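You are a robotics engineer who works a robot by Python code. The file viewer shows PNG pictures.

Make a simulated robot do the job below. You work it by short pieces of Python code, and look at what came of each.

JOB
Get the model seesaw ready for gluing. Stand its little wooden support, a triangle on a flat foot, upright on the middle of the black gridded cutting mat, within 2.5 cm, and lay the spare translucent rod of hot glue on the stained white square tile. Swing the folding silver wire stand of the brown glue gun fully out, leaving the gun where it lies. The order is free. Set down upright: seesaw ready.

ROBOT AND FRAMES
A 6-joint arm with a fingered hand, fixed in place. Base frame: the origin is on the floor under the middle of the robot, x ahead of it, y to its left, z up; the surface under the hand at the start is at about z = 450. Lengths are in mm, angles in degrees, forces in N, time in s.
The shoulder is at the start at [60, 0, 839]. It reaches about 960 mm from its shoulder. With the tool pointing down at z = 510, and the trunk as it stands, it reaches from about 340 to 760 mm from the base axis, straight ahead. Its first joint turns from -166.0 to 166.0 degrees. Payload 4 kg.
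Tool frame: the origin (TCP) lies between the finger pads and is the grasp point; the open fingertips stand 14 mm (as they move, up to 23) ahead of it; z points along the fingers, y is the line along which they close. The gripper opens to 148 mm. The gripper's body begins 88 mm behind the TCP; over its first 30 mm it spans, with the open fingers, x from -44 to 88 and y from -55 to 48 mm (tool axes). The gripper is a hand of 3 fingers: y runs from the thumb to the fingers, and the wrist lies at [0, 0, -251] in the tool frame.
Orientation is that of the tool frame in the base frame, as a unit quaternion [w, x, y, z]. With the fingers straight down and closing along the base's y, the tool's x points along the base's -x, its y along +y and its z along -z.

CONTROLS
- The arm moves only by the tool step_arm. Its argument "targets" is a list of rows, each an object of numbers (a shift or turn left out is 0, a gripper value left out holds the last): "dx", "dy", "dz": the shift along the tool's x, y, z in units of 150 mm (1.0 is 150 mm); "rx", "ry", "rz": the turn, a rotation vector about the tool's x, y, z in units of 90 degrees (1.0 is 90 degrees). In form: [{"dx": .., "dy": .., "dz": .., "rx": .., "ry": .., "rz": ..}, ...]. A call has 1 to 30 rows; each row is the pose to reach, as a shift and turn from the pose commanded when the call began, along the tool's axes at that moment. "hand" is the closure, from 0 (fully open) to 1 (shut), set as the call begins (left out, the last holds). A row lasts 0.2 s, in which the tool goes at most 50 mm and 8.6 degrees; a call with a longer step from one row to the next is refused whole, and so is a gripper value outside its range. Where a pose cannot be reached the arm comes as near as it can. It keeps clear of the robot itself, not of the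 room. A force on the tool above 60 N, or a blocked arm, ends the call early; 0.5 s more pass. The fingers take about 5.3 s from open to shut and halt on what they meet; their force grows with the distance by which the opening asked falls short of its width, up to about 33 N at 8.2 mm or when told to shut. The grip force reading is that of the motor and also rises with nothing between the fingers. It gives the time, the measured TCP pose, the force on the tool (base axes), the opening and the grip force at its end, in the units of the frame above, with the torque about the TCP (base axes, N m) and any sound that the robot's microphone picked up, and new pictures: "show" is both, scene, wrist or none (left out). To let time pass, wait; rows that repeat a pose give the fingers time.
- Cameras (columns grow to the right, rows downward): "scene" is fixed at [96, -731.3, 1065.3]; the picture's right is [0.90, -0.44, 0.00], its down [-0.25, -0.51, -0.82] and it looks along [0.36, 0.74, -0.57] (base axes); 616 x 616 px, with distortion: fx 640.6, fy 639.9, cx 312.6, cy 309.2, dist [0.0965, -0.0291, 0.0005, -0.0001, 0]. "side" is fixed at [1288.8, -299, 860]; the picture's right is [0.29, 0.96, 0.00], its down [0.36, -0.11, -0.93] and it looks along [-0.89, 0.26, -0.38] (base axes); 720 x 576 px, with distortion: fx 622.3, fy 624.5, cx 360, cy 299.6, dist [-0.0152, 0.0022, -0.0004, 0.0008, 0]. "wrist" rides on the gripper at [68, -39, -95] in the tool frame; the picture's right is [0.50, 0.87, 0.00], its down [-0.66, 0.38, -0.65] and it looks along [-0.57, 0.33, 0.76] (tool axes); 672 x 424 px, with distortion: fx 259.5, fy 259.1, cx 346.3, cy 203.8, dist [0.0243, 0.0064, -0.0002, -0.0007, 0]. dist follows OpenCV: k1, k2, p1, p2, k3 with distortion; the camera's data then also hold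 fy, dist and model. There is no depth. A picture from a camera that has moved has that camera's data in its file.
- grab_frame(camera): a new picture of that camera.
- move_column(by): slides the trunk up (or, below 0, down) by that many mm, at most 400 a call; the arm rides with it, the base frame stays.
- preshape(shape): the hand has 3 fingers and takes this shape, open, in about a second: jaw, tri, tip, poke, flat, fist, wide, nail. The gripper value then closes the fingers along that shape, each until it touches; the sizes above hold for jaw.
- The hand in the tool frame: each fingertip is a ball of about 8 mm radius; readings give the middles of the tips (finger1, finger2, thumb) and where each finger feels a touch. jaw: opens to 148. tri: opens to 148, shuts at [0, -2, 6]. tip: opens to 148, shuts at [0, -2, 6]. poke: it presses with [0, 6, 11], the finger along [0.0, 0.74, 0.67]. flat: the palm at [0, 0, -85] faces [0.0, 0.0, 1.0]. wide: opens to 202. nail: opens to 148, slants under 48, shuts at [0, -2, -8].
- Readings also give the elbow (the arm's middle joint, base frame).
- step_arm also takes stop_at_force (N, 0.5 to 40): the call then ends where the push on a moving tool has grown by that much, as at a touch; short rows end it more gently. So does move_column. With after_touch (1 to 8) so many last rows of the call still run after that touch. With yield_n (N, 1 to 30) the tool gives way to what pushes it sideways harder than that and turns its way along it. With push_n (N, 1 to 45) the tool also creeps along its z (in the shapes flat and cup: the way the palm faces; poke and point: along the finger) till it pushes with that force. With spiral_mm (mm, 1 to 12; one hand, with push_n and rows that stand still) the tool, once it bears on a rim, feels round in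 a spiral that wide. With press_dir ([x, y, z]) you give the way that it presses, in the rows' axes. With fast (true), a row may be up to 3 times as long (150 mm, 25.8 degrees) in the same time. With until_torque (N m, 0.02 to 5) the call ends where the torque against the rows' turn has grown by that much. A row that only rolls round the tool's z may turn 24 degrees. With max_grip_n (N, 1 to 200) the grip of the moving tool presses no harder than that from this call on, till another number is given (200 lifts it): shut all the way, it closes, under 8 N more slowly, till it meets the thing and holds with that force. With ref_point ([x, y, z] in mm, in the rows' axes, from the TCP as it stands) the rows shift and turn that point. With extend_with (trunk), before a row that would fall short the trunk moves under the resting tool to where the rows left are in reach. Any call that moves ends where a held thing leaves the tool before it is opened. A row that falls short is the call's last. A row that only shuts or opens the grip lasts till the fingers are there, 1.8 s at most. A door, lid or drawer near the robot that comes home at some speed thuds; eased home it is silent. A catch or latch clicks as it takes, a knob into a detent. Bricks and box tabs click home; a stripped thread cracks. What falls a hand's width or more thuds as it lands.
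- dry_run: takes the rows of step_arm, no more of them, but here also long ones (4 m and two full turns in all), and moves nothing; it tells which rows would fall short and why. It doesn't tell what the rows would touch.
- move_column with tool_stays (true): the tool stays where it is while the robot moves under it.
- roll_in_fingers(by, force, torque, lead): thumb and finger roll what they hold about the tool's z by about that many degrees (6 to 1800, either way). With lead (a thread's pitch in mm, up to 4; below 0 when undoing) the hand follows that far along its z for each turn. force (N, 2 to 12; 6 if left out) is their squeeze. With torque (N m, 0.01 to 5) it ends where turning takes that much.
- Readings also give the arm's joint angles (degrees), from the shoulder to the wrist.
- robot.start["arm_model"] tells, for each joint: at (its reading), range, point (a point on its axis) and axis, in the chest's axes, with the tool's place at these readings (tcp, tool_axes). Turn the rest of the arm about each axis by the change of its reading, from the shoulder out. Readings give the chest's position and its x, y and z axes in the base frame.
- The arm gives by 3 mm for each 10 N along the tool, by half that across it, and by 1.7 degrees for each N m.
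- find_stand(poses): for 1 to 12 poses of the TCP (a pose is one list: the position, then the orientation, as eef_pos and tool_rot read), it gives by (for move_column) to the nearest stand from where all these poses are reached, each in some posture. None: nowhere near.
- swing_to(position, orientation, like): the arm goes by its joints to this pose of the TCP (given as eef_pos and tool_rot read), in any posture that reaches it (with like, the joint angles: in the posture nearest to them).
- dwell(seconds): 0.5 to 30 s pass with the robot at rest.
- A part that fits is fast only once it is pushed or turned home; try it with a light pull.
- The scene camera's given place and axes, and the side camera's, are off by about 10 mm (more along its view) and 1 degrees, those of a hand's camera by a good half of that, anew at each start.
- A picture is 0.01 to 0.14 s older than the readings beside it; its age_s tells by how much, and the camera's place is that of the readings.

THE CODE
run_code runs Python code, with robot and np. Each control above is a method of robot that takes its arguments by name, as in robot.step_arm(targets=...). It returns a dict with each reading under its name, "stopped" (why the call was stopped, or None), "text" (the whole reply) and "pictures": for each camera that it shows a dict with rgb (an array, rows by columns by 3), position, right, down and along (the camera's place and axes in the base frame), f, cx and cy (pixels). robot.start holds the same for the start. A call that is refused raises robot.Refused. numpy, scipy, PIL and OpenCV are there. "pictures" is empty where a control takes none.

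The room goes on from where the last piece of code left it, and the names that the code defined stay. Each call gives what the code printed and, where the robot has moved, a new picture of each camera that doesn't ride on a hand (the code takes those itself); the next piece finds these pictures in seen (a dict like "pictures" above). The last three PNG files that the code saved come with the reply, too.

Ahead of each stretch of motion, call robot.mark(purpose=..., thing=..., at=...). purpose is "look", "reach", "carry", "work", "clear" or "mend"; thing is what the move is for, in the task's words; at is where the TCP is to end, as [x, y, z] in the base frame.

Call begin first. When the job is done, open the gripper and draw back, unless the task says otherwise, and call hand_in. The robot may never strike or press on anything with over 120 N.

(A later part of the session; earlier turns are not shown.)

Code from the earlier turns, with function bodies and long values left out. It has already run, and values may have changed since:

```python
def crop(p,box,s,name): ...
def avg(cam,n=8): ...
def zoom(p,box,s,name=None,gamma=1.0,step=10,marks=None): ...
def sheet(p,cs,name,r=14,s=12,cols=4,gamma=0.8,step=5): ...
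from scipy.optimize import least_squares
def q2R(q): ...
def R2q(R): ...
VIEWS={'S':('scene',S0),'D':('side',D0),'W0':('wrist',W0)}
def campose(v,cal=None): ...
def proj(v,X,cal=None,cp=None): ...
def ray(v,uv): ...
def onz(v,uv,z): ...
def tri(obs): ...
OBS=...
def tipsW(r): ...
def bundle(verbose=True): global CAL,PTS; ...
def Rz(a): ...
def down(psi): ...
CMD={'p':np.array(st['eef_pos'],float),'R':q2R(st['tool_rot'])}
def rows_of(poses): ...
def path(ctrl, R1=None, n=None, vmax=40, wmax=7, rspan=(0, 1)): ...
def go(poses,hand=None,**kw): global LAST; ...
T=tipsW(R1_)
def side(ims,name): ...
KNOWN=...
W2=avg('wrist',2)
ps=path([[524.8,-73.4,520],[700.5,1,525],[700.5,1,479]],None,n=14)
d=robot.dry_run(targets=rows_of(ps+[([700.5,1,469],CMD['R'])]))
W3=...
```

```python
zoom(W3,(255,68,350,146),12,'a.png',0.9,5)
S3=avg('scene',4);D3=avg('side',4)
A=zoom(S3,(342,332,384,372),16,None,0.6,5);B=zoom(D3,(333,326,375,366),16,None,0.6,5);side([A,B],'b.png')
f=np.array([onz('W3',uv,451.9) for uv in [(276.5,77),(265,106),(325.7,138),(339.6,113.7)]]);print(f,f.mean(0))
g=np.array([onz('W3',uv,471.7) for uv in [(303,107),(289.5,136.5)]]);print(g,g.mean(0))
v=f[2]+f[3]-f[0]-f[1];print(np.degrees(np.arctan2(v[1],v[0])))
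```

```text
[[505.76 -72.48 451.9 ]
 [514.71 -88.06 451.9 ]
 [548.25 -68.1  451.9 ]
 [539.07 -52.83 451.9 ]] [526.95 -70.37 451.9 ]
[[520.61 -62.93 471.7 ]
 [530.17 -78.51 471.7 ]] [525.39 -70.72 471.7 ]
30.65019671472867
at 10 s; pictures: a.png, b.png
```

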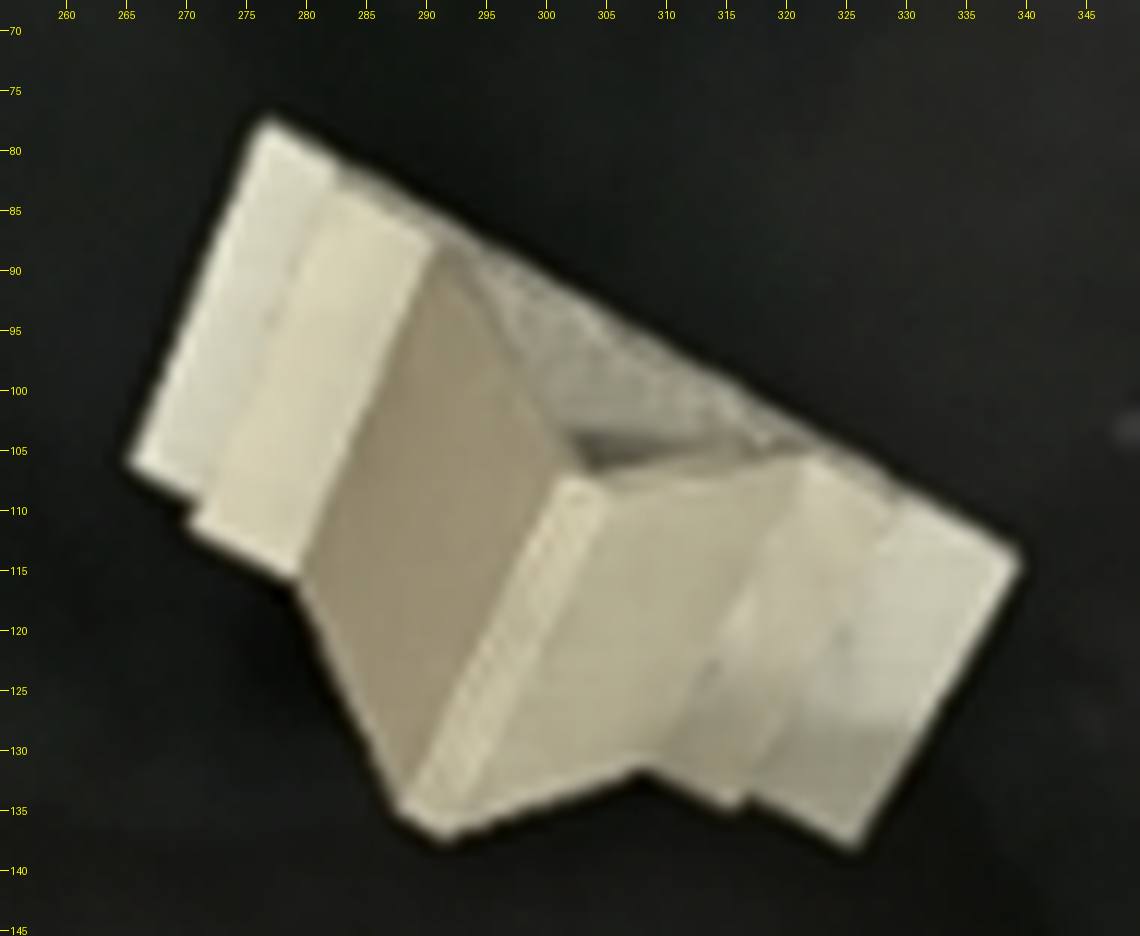

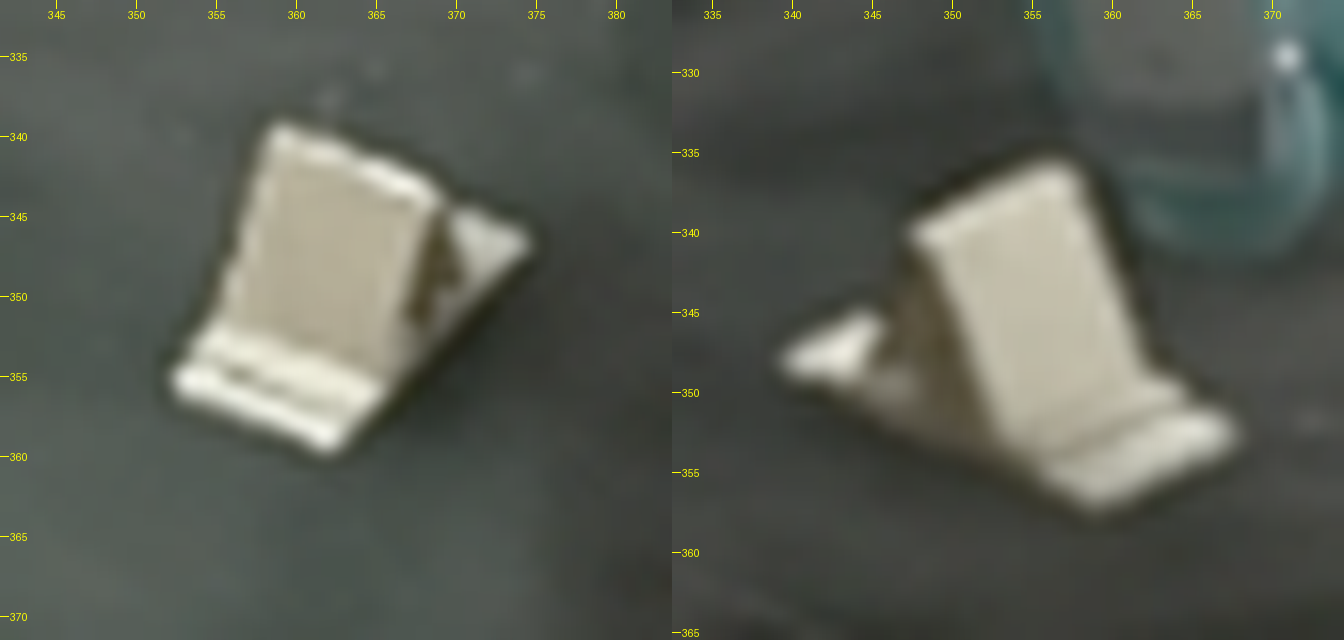

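```python
robot.mark(purpose='mend',thing='little wooden support',at=[518.5,-75.2,465])
r=go(path([[518.5,-75.2,503],[518.5,-75.2,497],[518.5,-75.2,485],[518.5,-75.2,464.4]],down(-59),n=12),hand=0.77)
W4=avg('wrist',3);VIEWS['W4']=('wrist',W4);zoom(W4,(280,120,430,250),8,'a.png',0.8,10,marks=list(proj('W4',tipsW(r))))
```

```text
clock: 12.3
eef_pos: [518.5, -74.1, 465.4]
tool_rot: [0.0, 0.493, 0.87, 0.0]
ft_force: [-0.2, -0.6, 0.5]
moment: [0.01, 0.0, 0.01]
grip_width: 35.3
grasp_force: 0.0
shape: jaw
fingertips: [[21.4, 13.9, 6.5], [-20.7, 11.4, 6.2], [-0.2, -25.3, 5.9]]
touch: [-, [-20.0, 11.1, 14.6], -]
joint angles: [9.3, 58.7, 0.0, 107.7, -3.6, 15.8, -44.5]
elbow: [407.0, -55.1, 1010.2]
joints allow a turn about the tool's z of: [220.0, -130.0]
trunk travel left (down, up): [-270.0, 320.0]
chest position: [0.5, 0.1, 838.5]
chest axes: [[1.0, 0.0, -0.0007], [0.0, 1.0, -0.0002], [0.0007, 0.0002, 1.0]]
cmd [518.5 -75.2 464.4] tips [[519.4, -48.6, 458.9], [538.9, -86.0, 459.2], [496.9, -87.3, 459.5]]
at 12 s; pictures: scene, side, a.png
```

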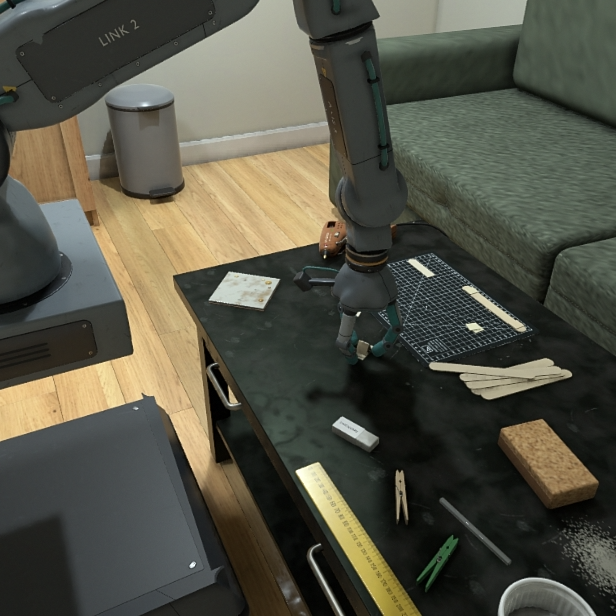

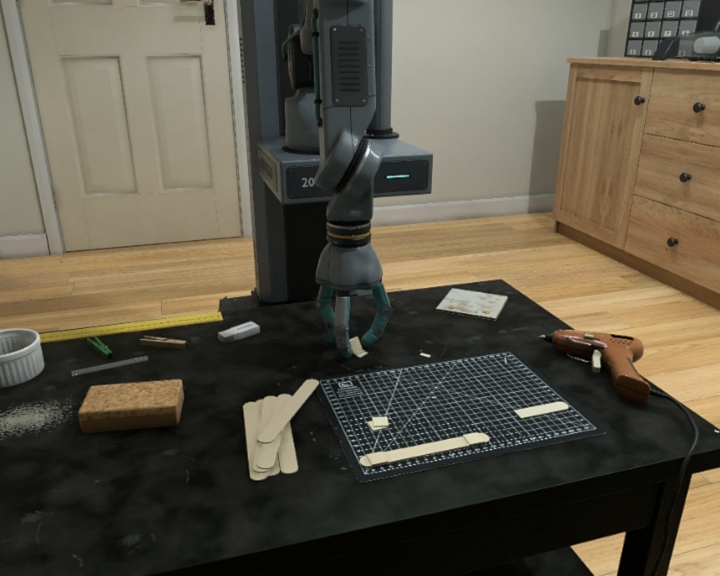

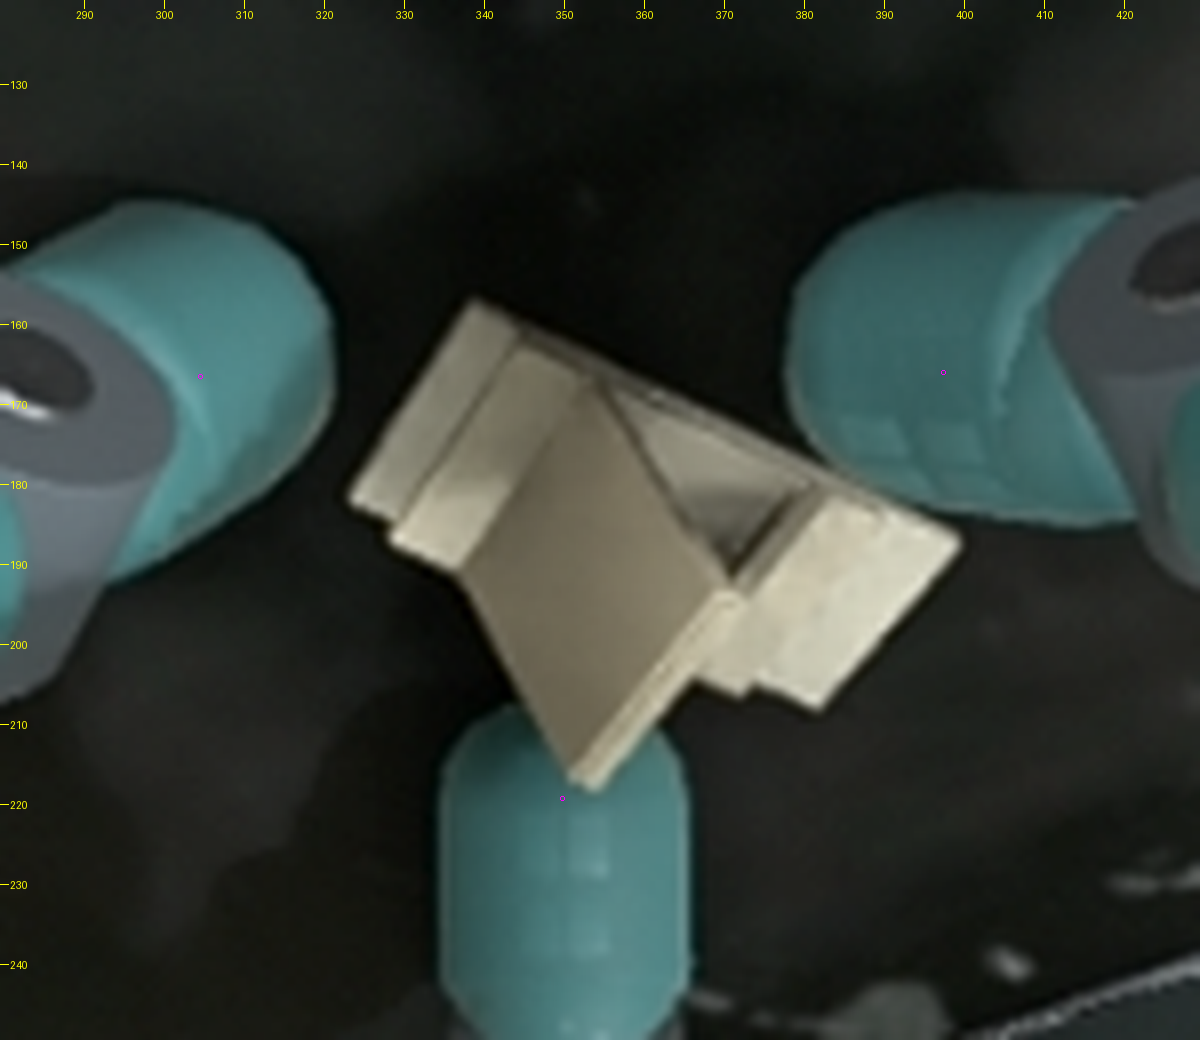

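```python
g=np.array([onz('W4',uv,471.7) for uv in [(371,193),(352.3,217.5)]]+[onz('W4',uv,454) for uv in [(353.5,167),(336.7,191),(382.5,181),(366,204.5)]])
gt=(g-np.array(r['eef_pos']))@q2R(r['tool_rot']);print(gt,gt[:2].mean(0),gt[2:].mean(0))
if abs(gt[:,1].mean()-8.7)<1.8 and abs(gt[:,0].mean())<2:
    p=CMD['p']+[0,0,1.0]
    r=go([(p,CMD['R'])]*8,hand=0.915,max_grip_n=4)
    W5=avg('wrist',3);VIEWS['W5']=('wrist',W5);zoom(W5,(280,120,430,250),8,'a.png',0.8,10,marks=list(proj('W5',tipsW(r))))
```

```text
[[  9.35   5.32  -6.3 ]
 [ -8.46   5.64  -6.3 ]
 [  8.    -2.73  11.4 ]
 [ -9.79  -2.96  11.4 ]
 [  7.88  15.09  11.4 ]
 [-10.37  16.23  11.4 ]] [ 0.44  5.48 -6.3 ] [-1.07  6.41 11.4 ]
at 12 s; pictures: none, as the robot has not moved
```

```python
p=CMD['p']+[0,0,1.0]-1.3*CMD['R'][:,1]
r=go([(p,CMD['R'])]*8,hand=0.915,max_grip_n=4)
W5=avg('wrist',3);VIEWS['W5']=('wrist',W5);zoom(W5,(280,120,430,250),8,'a.png',0.8,10,marks=list(proj('W5',tipsW(r))))
```

```text
clock: 14.4
eef_pos: [517.2, -76.1, 465.6]
tool_rot: [0.0, 0.493, 0.87, 0.0]
ft_force: [-0.1, -1.0, -0.5]
mean force: [0.0, -0.02, 0.12]
moment: [0.01, -0.03, 0.01]
grip_width: 14.5
grasp_force: 4.7
shape: jaw
fingertips: [[14.9, 6.1, 4.9], [-13.0, 6.0, 4.8], [0.1, -10.3, 4.4]]
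touch: [[10.1, 5.5, 2.9], [-9.4, 6.2, 4.1], -]
joint angles: [9.4, 58.5, 0.0, 108.0, -3.6, 15.7, -44.6]
elbow: [407.6, -55.2, 1012.8]
joints allow a turn about the tool's z of: [220.0, -130.0]
trunk travel left (down, up): [-270.0, 320.0]
chest position: [0.5, 0.1, 838.5]
chest axes: [[1.0, 0.0, -0.0007], [0.0, 1.0, -0.0002], [0.0007, 0.0002, 1.0]]
cmd [517.39 -75.87 465.4 ] tips [[514.8, -60.2, 460.7], [529.0, -84.2, 460.8], [508.3, -81.3, 461.2]]
at 14 s; pictures: scene, side, a.png
```

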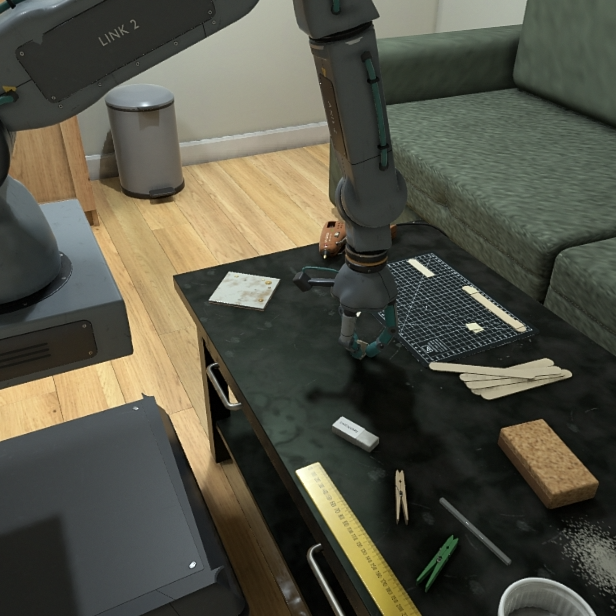

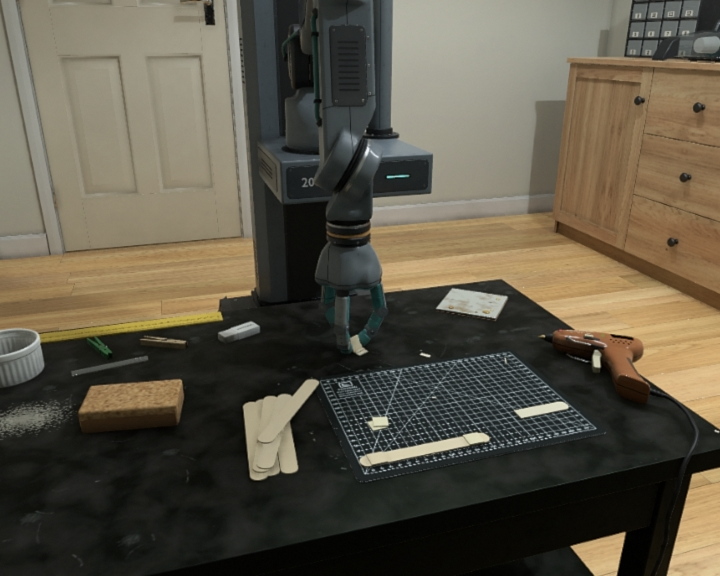

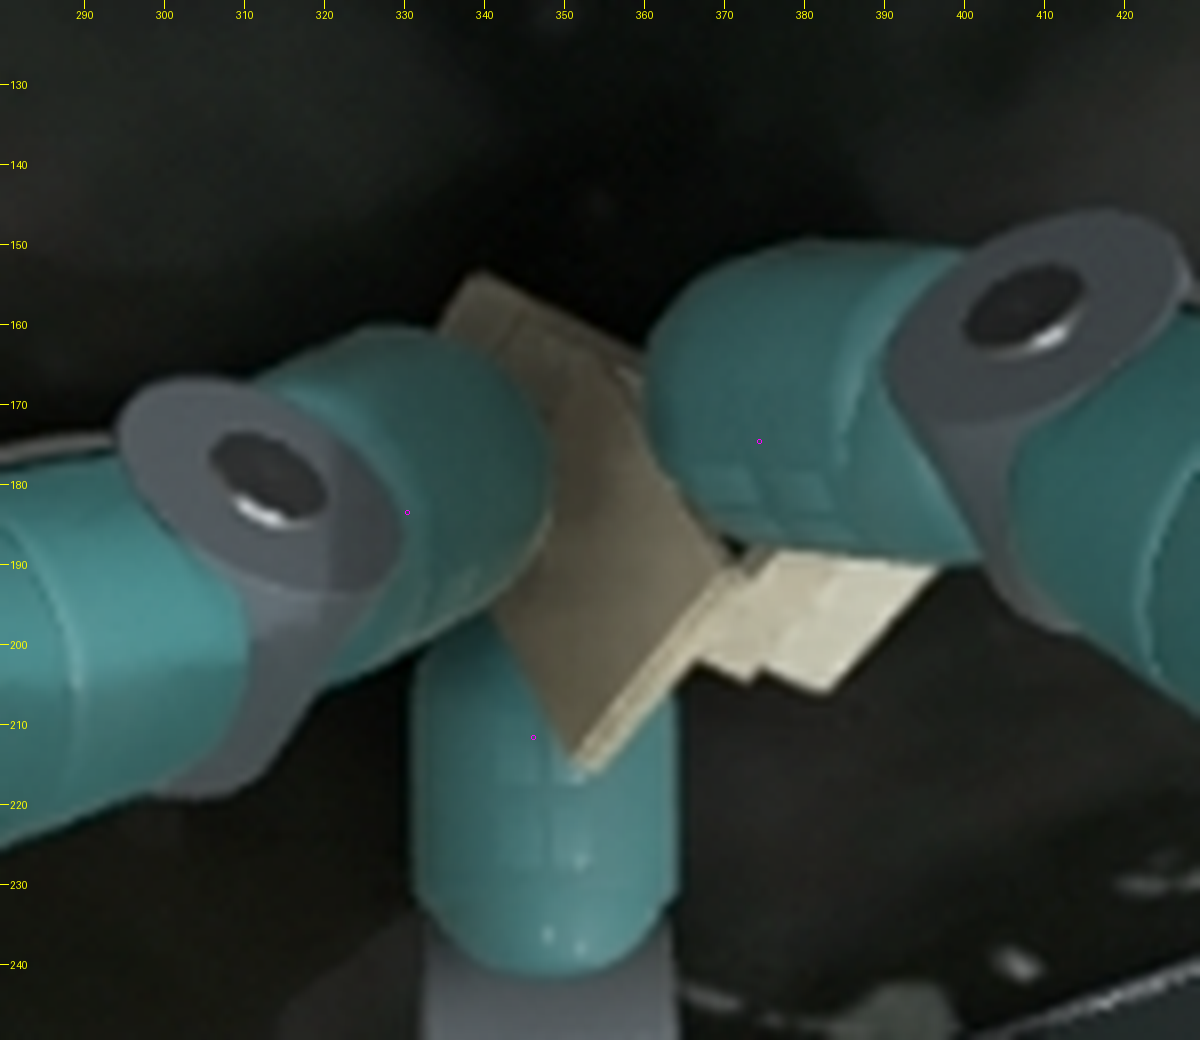

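```python
tg=np.array([699,0,0])-6.5*CMD['R'][:,1]
robot.mark(purpose='carry',thing='little wooden support',at=[tg[0],tg[1],468.5])
r=go(path([CMD['p']+[0,0,12]],None,n=3))
W6=avg('wrist',1);A=zoom(W6,(280,120,430,250),5,None,0.8,10)
if not r['stopped'] and r['grip_width']>12 and r['grasp_force']>2:
    r=go(path([CMD['p']+[10,4,15],[tg[0]-10,tg[1]-4,497],[tg[0],tg[1],476]],None,n=11))
W7=avg('wrist',3);VIEWS['W7']=('wrist',W7);side([A,zoom(W7,(280,120,430,250),5,None,0.8,10)],'a.png')
zoom(W7,(0,0,672,424),2,'b.png',0.8,50,marks=[proj('W7',PTS[n]) for n in PTS])
```

```text
clock: 15.4
eef_pos: [517.1, -76.7, 477.1]
tool_rot: [0.0, 0.493, 0.87, 0.0]
ft_force: [-0.1, 0.2, 0.0]
moment: [0.01, -0.02, 0.0]
grip_width: 14.4
grasp_force: 4.2
shape: jaw
fingertips: [[13.3, 5.8, 5.7], [-14.1, 6.8, 5.6], [0.1, -10.3, 4.4]]
touch: [[8.9, 5.8, 2.7], [-9.5, 5.8, 4.4], -]
joint angles: [9.5, 56.9, 0.0, 108.6, -3.9, 16.8, -44.9]
elbow: [401.8, -54.7, 1020.2]
joints allow a turn about the tool's z of: [220.0, -130.0]
trunk travel left (down, up): [-270.0, 320.0]
chest position: [0.5, 0.1, 838.5]
chest axes: [[1.0, 0.0, -0.0007], [0.0, 1.0, -0.0002], [0.0007, 0.0002, 1.0]]
cmd [517.39 -75.87 477.4 ] tips [[515.2, -62.3, 471.4], [530.2, -85.3, 471.5], [508.2, -81.9, 472.7]]
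clock: 18.0
eef_pos: [692.4, -1.9, 476.9]
tool_rot: [-0.001, 0.493, 0.87, -0.001]
ft_force: [0.3, 0.3, 0.2]
moment: [-0.03, 0.0, 0.0]
grip_width: 14.4
grasp_force: 4.0
shape: jaw
fingertips: [[13.3, 5.8, 5.7], [-14.1, 6.8, 5.6], [0.1, -10.3, 4.4]]
touch: [[8.2, 5.6, 3.4], [-8.2, 5.5, 4.6], -]
joint angles: [0.3, 72.5, 0.0, 62.3, -13.9, 52.9, -45.2]
elbow: [445.1, 0.1, 922.5]
joints allow a turn about the tool's z of: [210.0, -120.0]
trunk travel left (down, up): [-270.0, 320.0]
chest position: [0.7, -0.0, 838.0]
chest axes: [[1.0, 0.0, -0.001], [0.0, 1.0, -0.0004], [0.001, 0.0004, 1.0]]
cmd [693.43  -3.35 476.  ] tips [[690.5, 12.5, 471.2], [705.5, -10.5, 471.3], [683.5, -7.1, 472.5]]
at 18 s; pictures: scene, side, a.png, b.png
```

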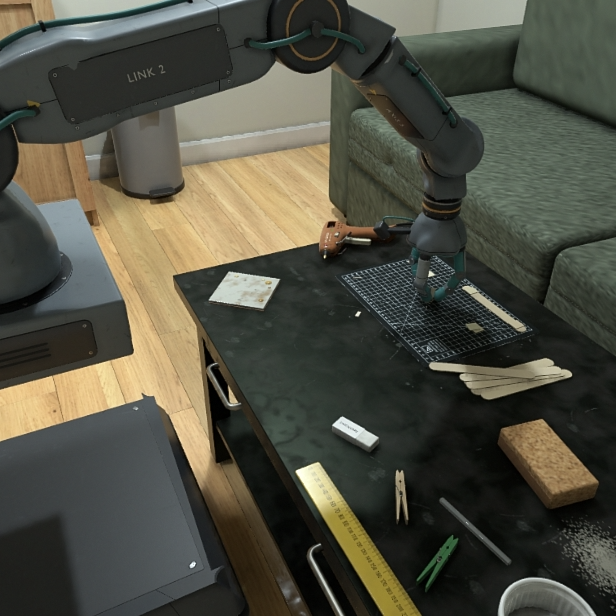

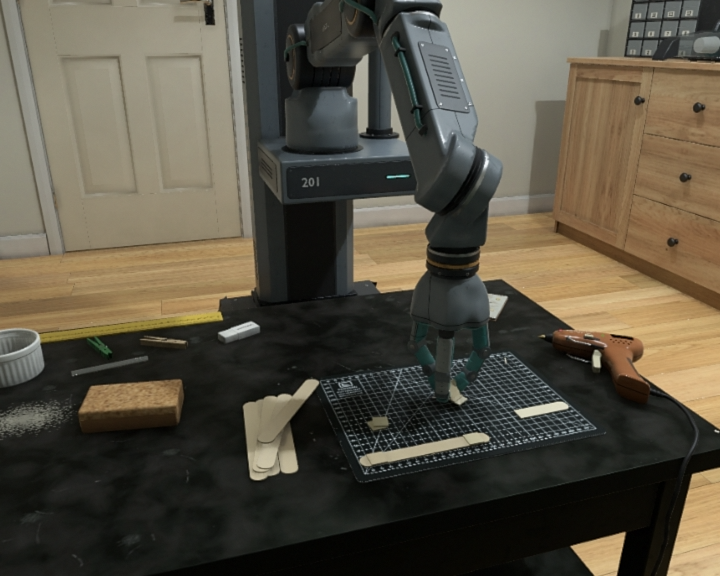

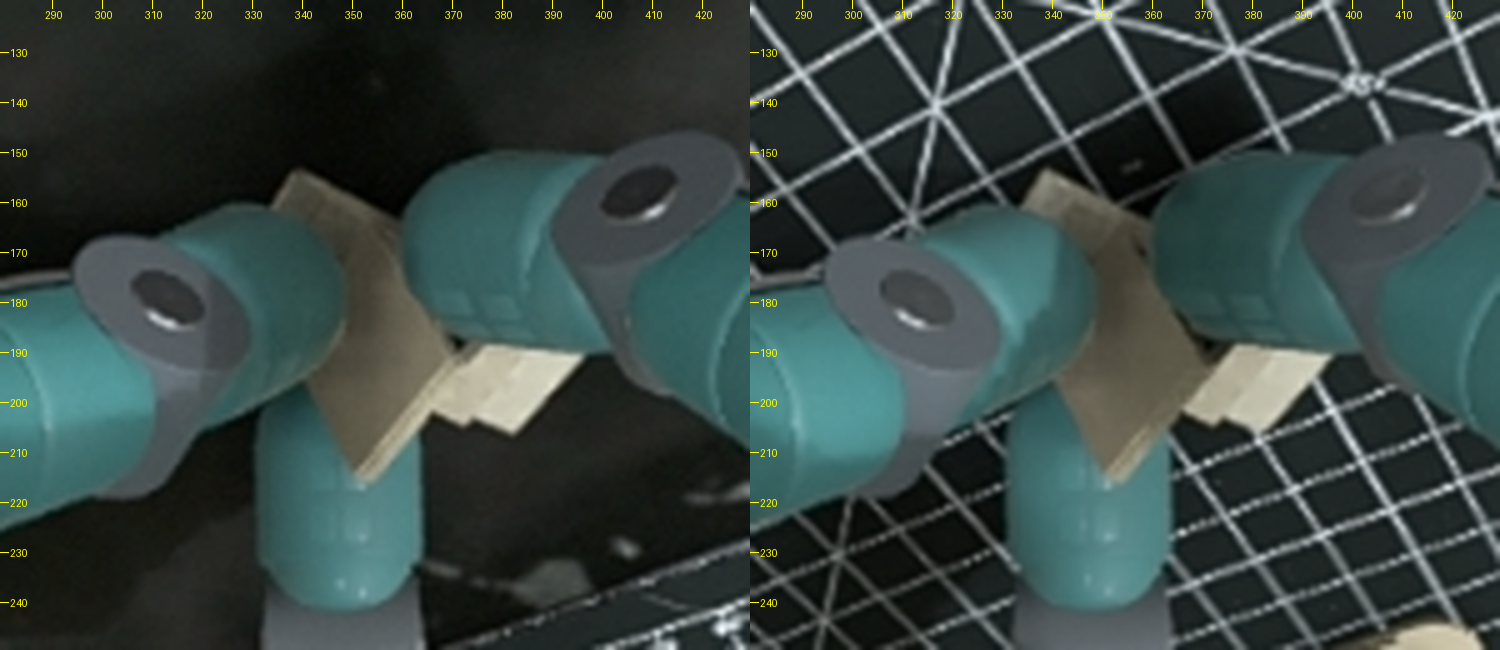

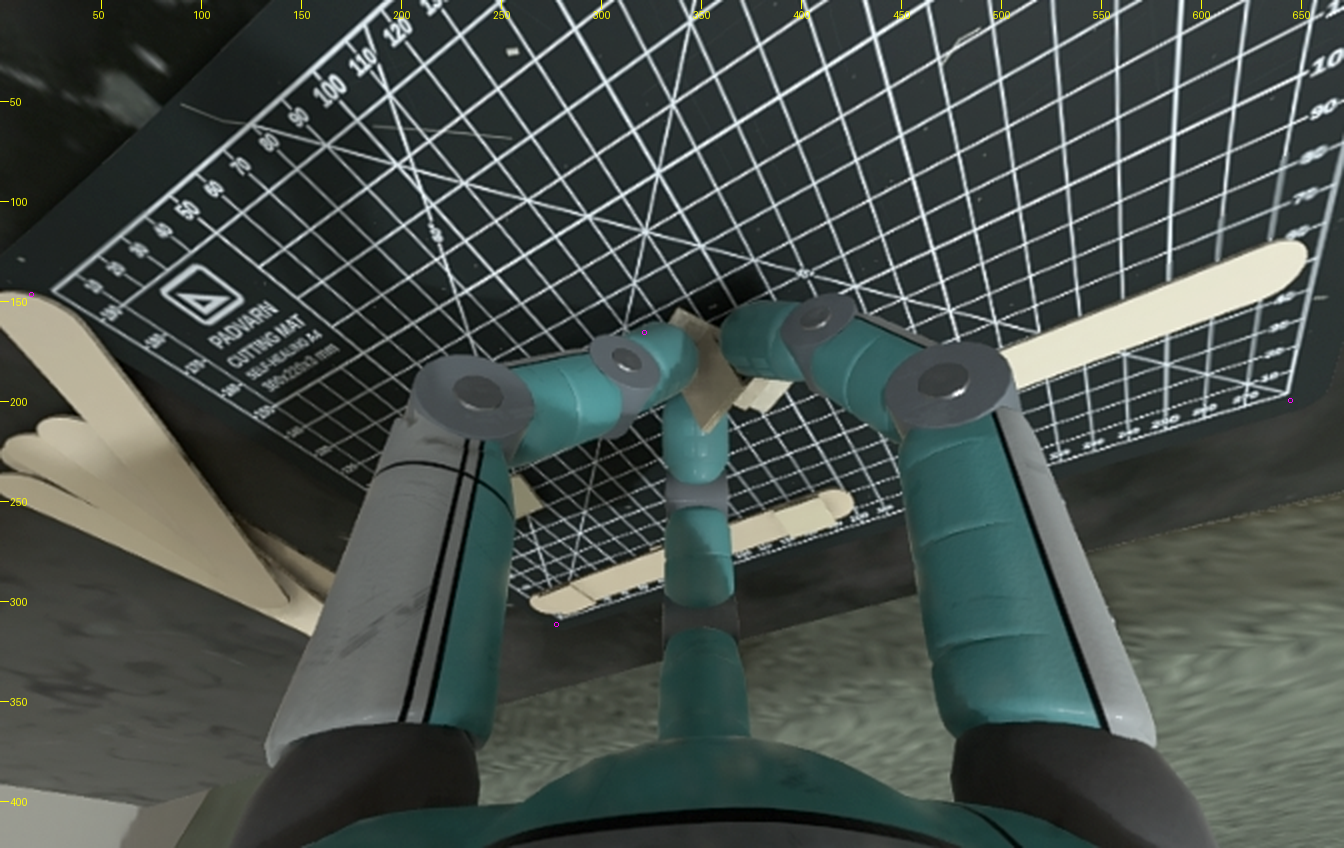

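```python
W8=avg('wrist',3);VIEWS['W8']=('wrist',W8);print(W7['position'],W8['position'])
sheet(W8,[(26,146),(644,196),(279,309),(322,115),(401,135),(317,141)],'a.png',cols=3)
def matP(u,v): # u along long side from C towards B, v from C towards D
    return PTS['matC']+(PTS['matB']-PTS['matC'])*u/280+(PTS['matD']-PTS['matC'])*v/200
def shiftfit(v,pairs):
    s=least_squares(lambda d:np.concatenate([proj(v,X-d)-uv for X,uv in pairs]),np.zeros(3)); return s.x,s.fun
print(shiftfit('W8',[(PTS['matD'],(26,146)),(PTS['matB'],(644,196)),(PTS['matC'],(279.5,308.7)),(matP(140,140),(322,115)),(matP(173.2,106.8),(401.5,135.5))][:4]))
```

```text
[625.8  35.6 570.3] [625.8  35.6 570.3]
(array([-1.22, -1.49,  2.85]), array([-0.35, -1.4 , -0.5 ,  1.16,  0.79,  0.08,  0.45,  0.37]))
at 18 s; pictures: a.png
```

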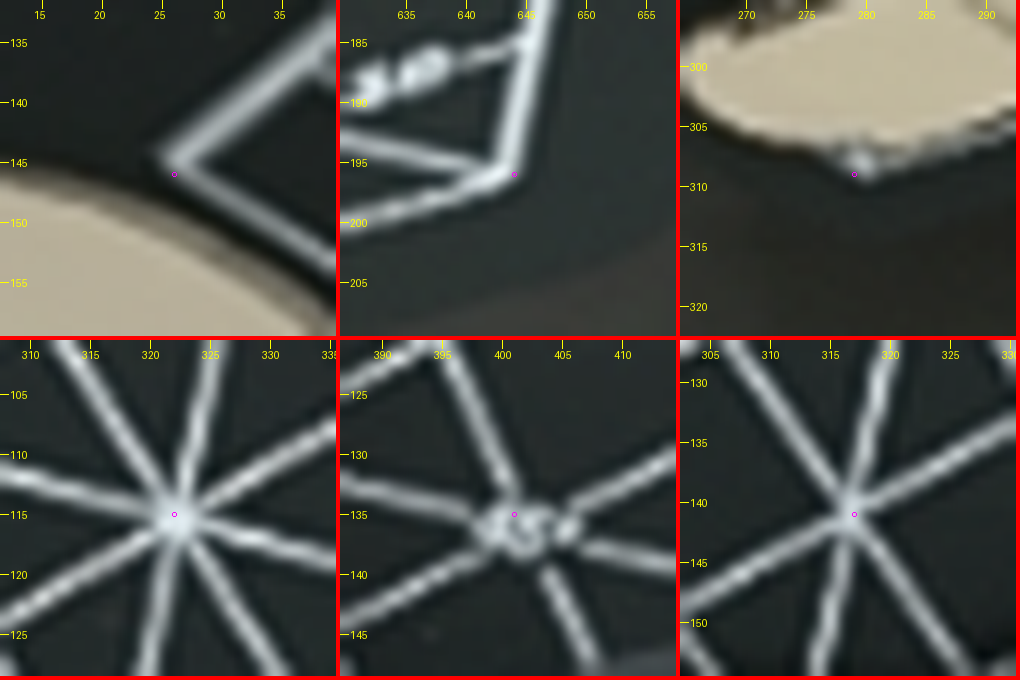

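```python
p=CMD['p']+[1.5,0,0]
r=go([([p[0],p[1],z],CMD['R']) for z in [473,470,468,466.8,465.8,465,464.3,463.7]],stop_at_force=2)
W9=avg('wrist',2);zoom(W9,(280,120,430,250),6,'a.png',0.8,10)
```

```text
clock: 19.8
eef_pos: [694.6, -2.8, 467.4]
tool_rot: [-0.001, 0.493, 0.87, -0.001]
ft_force: [-0.3, 0.2, 1.3]
moment: [-0.02, 0.01, 0.02]
grip_width: 14.6
grasp_force: 4.0
shape: jaw
fingertips: [[13.3, 5.8, 5.7], [-14.1, 6.8, 5.6], [0.1, -10.3, 4.4]]
touch: [[8.8, 6.3, 2.1], [-8.9, 5.8, 4.9], [-0.8, -10.2, 11.2]]
joint angles: [0.3, 73.9, 0.0, 60.8, -13.9, 53.0, -45.2]
elbow: [447.9, -4.2, 913.9]
joints allow a turn about the tool's z of: [210.0, -120.0]
trunk travel left (down, up): [-270.0, 320.0]
chest position: [0.6, -0.0, 838.0]
chest axes: [[1.0, 0.0, -0.0009], [0.0, 1.0, -0.0004], [0.0009, 0.0004, 1.0]]
stopped in row 7: the force on the tool changed by as much as was asked; the commanded pose now lies on the row's line, as far along as the tool got
cmd [694.6  -2.8 467.4] tips [[692.7, 11.6, 461.7], [707.7, -11.4, 461.8], [685.7, -8.0, 463.0]]
at 20 s; pictures: scene, side, a.png
```

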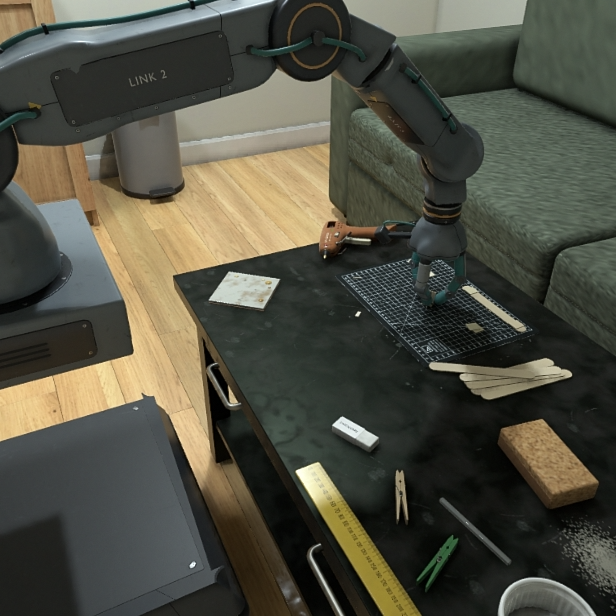

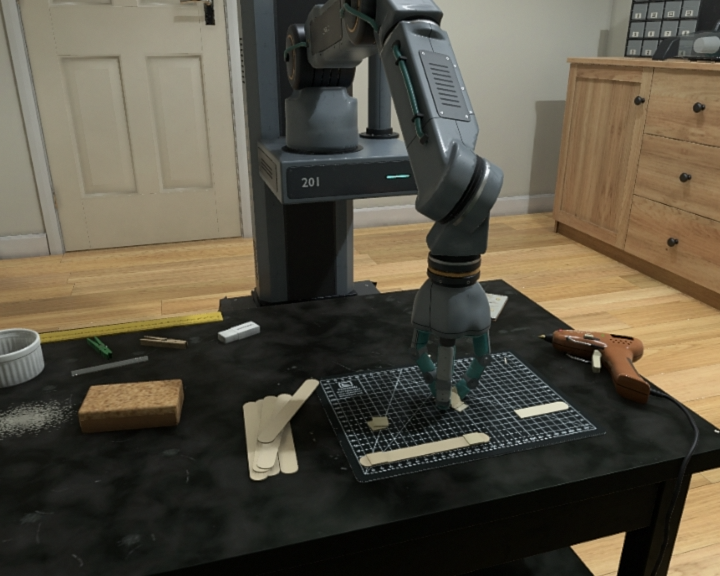

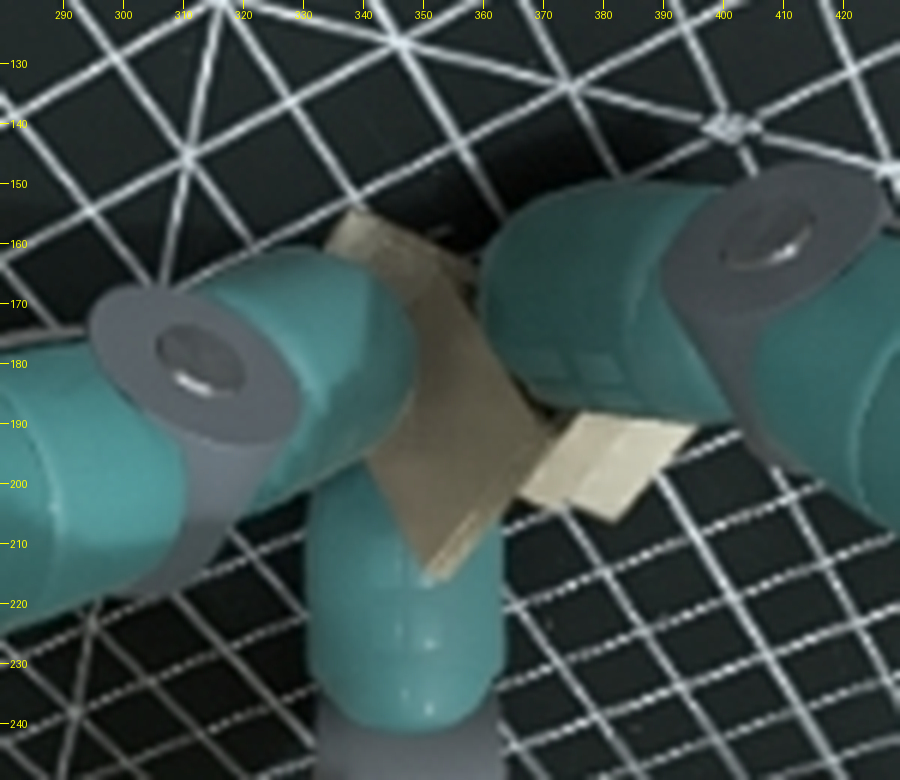

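```python
p=CMD['p'].copy()
robot.mark(purpose='clear',thing='little wooden support',at=[p[0],p[1],510])
r=go([(p+[0,0,dz],CMD['R']) for dz in [0,0,0.5,0.5,1,4,12,24,36,43]],hand=0.72)
W10=avg('wrist',2);VIEWS['W10']=('wrist',W10);zoom(W10,(0,0,672,424),2,'a.png',0.8,50,marks=[proj('W10',matP(140,100))])
rodc=(PTS['rod1']+PTS['rod2'])/2;print(rodc)
robot.mark(purpose='reach',thing='spare rod of hot glue',at=[rodc[0],rodc[1],465])
r=go(path([[680,-30,560],[490,-370,570],[rodc[0],rodc[1],535]],down(-80.4),n=17))
W11=avg('wrist',4);VIEWS['W11']=('wrist',W11);zoom(W11,(0,0,672,424),2,'b.png',0.8,50,marks=[proj('W11',PTS[n]) for n in ['rod1','rod2']])
```

```text
clock: 22.9
eef_pos: [695.1, -2.2, 510.3]
tool_rot: [0.0, 0.493, 0.87, 0.0]
ft_force: [0.2, -0.2, 0.5]
moment: [-0.02, 0.0, 0.02]
grip_width: 40.3
grasp_force: 0.1
shape: jaw
fingertips: [[25.0, 14.5, 6.1], [-25.2, 15.0, 6.0], [-0.4, -28.6, 5.5]]
joint angles: [0.3, 68.9, 0.0, 63.4, -14.7, 55.7, -46.0]
elbow: [437.9, -1.4, 943.8]
joints allow a turn about the tool's z of: [210.0, -120.0]
trunk travel left (down, up): [-270.0, 320.0]
chest position: [0.6, -0.0, 838.0]
chest axes: [[1.0, 0.0, -0.001], [0.0, 1.0, -0.0004], [0.001, 0.0004, 1.0]]
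cmd [694.6  -2.8 510.4] tips [[694.7, 26.7, 504.2], [720.9, -16.1, 504.3], [670.8, -17.2, 504.8]]
[ 474.78 -404.92  454.3 ]
clock: 26.7
eef_pos: [475.9, -406.5, 532.8]
tool_rot: [-0.001, 0.644, 0.765, 0.003]
ft_force: [-0.1, -0.5, -0.5]
moment: [-0.01, 0.01, 0.01]
grip_width: 40.3
grasp_force: 0.0
shape: jaw
fingertips: [[25.0, 14.5, 6.1], [-25.2, 15.0, 6.0], [-0.4, -28.6, 5.5]]
joint angles: [44.4, 59.5, 0.0, 81.9, -11.2, 44.9, -66.4]
elbow: [313.5, -249.3, 1005.1]
joints allow a turn about the tool's z of: [230.0, -100.0]
trunk travel left (down, up): [-270.0, 320.0]
chest position: [-0.6, 0.2, 837.8]
chest axes: [[1.0, 0.0, -0.0005], [0.0, 1.0, 0.0005], [0.0005, -0.0005, 1.0]]
cmd [ 474.78 -404.92  535.  ] tips [[485.9, -379.4, 526.9], [495.0, -428.7, 526.7], [447.8, -411.7, 527.2]]
at 27 s; pictures: scene, side, a.png, b.png
```

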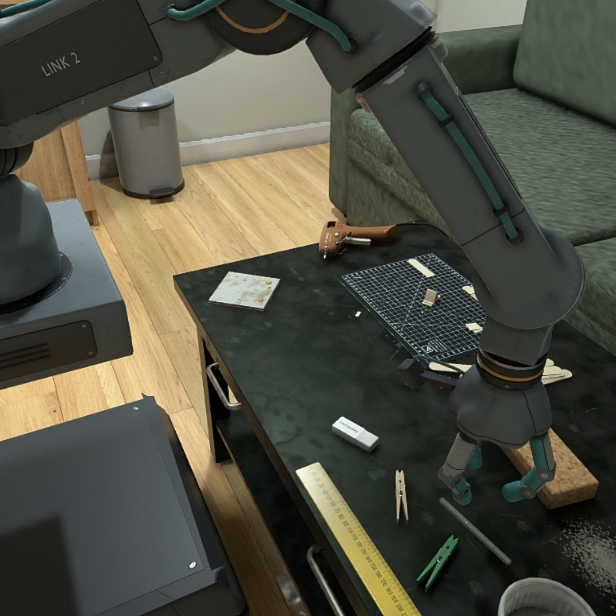

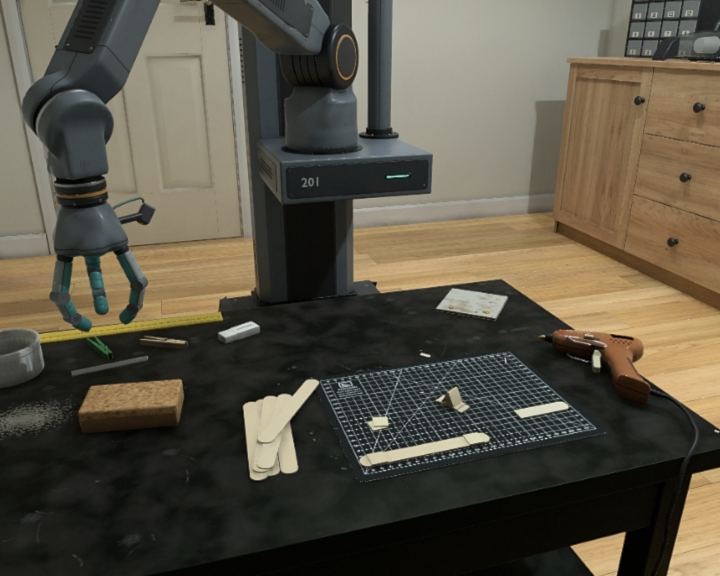

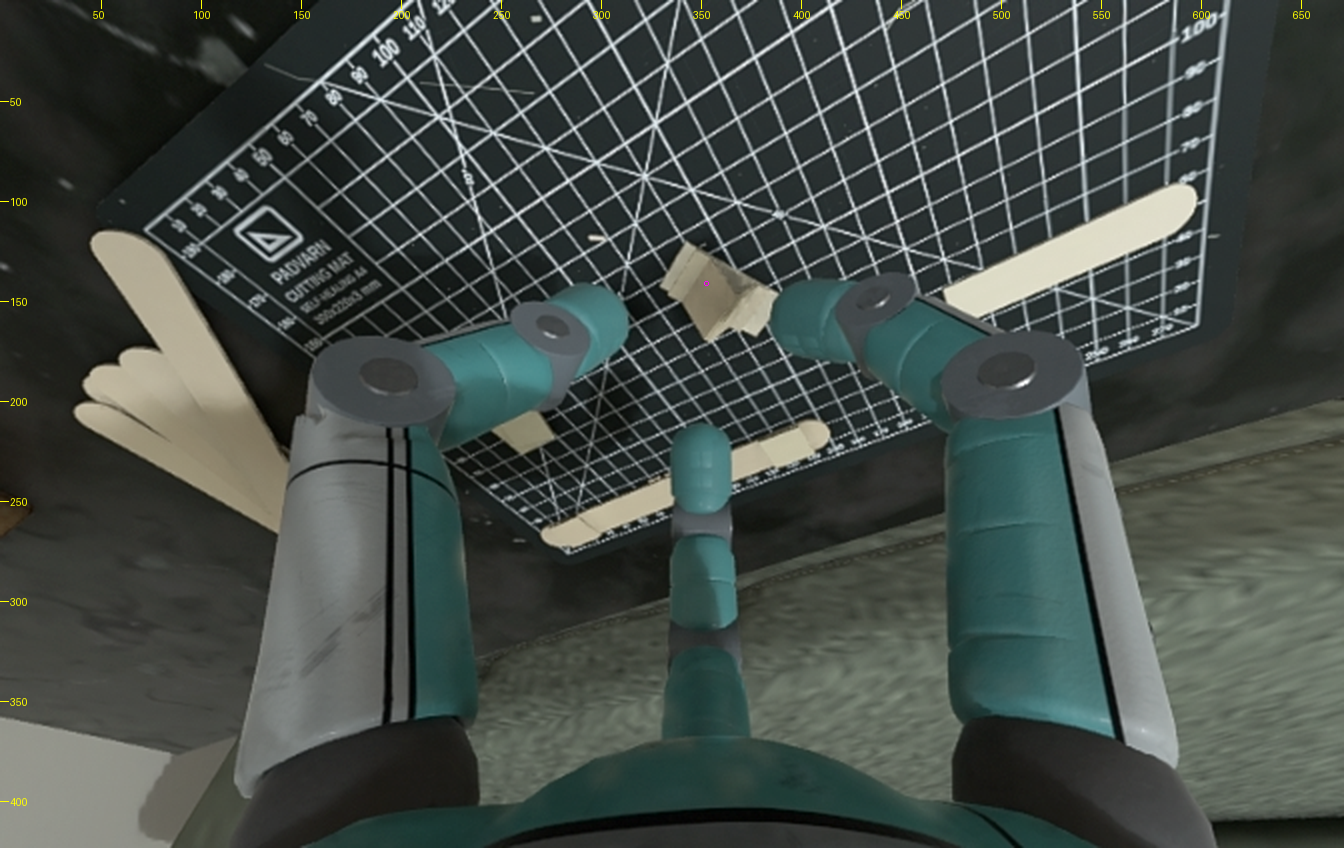

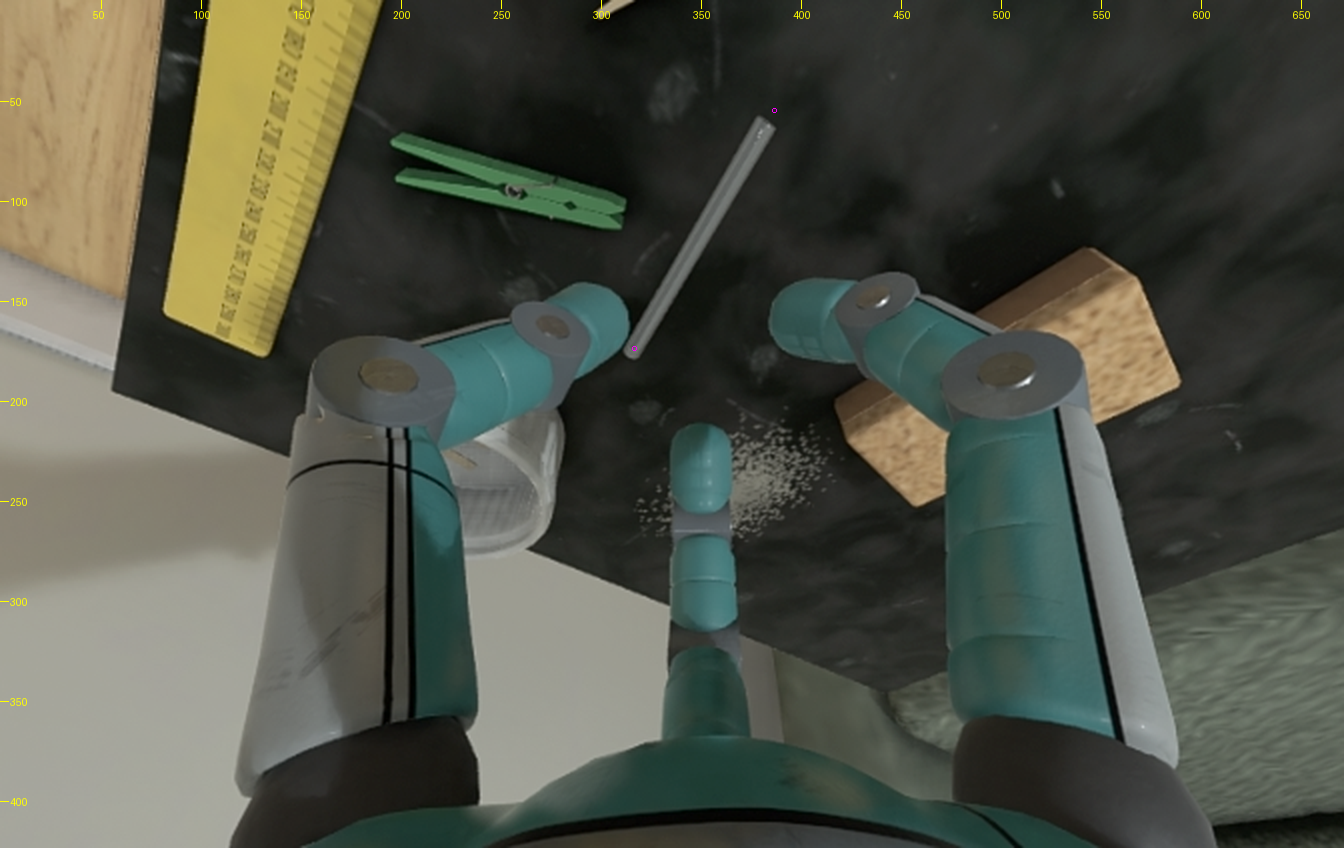

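```python
sheet(W11,[(382,60),(315,175),(311,103)],'a.png',cols=3)
print(shiftfit('W11',[(PTS['rod1'],(382,60.5)),(PTS['rod2'],(315,175.5))]))
for z in [452,454.3]:
    a=onz('W11',(382,60.5),z);b=onz('W11',(315,175.5),z);print(a,b,np.linalg.norm(a-b),(a+b)/2,np.degrees(np.arctan2(*(a-b)[1::-1])))
c=(a+b)/2
for uv in [(312,103),(310,114),(195,71),(197,90)]:
    P=onz('W11',uv,460);print(P,(P-c)@CMD['R'])
for uv in [(417,203),(544,124)]:
    P=onz('W11',uv,451);print(P,(P-c)@CMD['R'])
D11=avg('side',3);S11=avg('scene',3)
side([zoom(D11,(35,230,175,390),5,None,0.6,20,marks=proj('D',tipsW(r))),zoom(S11,(410,420,570,590),5,None,0.6,20,marks=proj('S',tipsW(r)))],'b.png')
```

```text
(array([-0.68,  4.27,  3.08]), array([ 0.06,  0.04, -0.08, -0.05]))
[ 466.87 -359.93  452.  ] [ 483.64 -457.93  452.  ] 99.42727848282418 [ 475.25 -408.93  452.  ] 99.71271053443361
[ 466.32 -359.74  454.3 ] [ 482.88 -456.5   454.3 ] 98.17316347884356 [ 474.6  -408.12  454.3 ] 99.71271053443363
[ 446.49 -406.35  460.  ] [  6.43 -27.42  -5.7 ]
[ 449.58 -413.33  460.  ] [ -0.97 -25.54  -5.7 ]
[ 381.31 -435.38  460.  ] [-11.32 -96.53  -5.7 ]
[ 385.85 -445.78  460.  ] [-22.33 -93.79  -5.7 ]
[ 575.76 -424.56  451.  ] [-33.08  97.     3.3 ]
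[ 589.07 -315.96  451.  ] [ 71.77 128.24   3.3 ]
at 27 s; pictures: a.png, b.png
```

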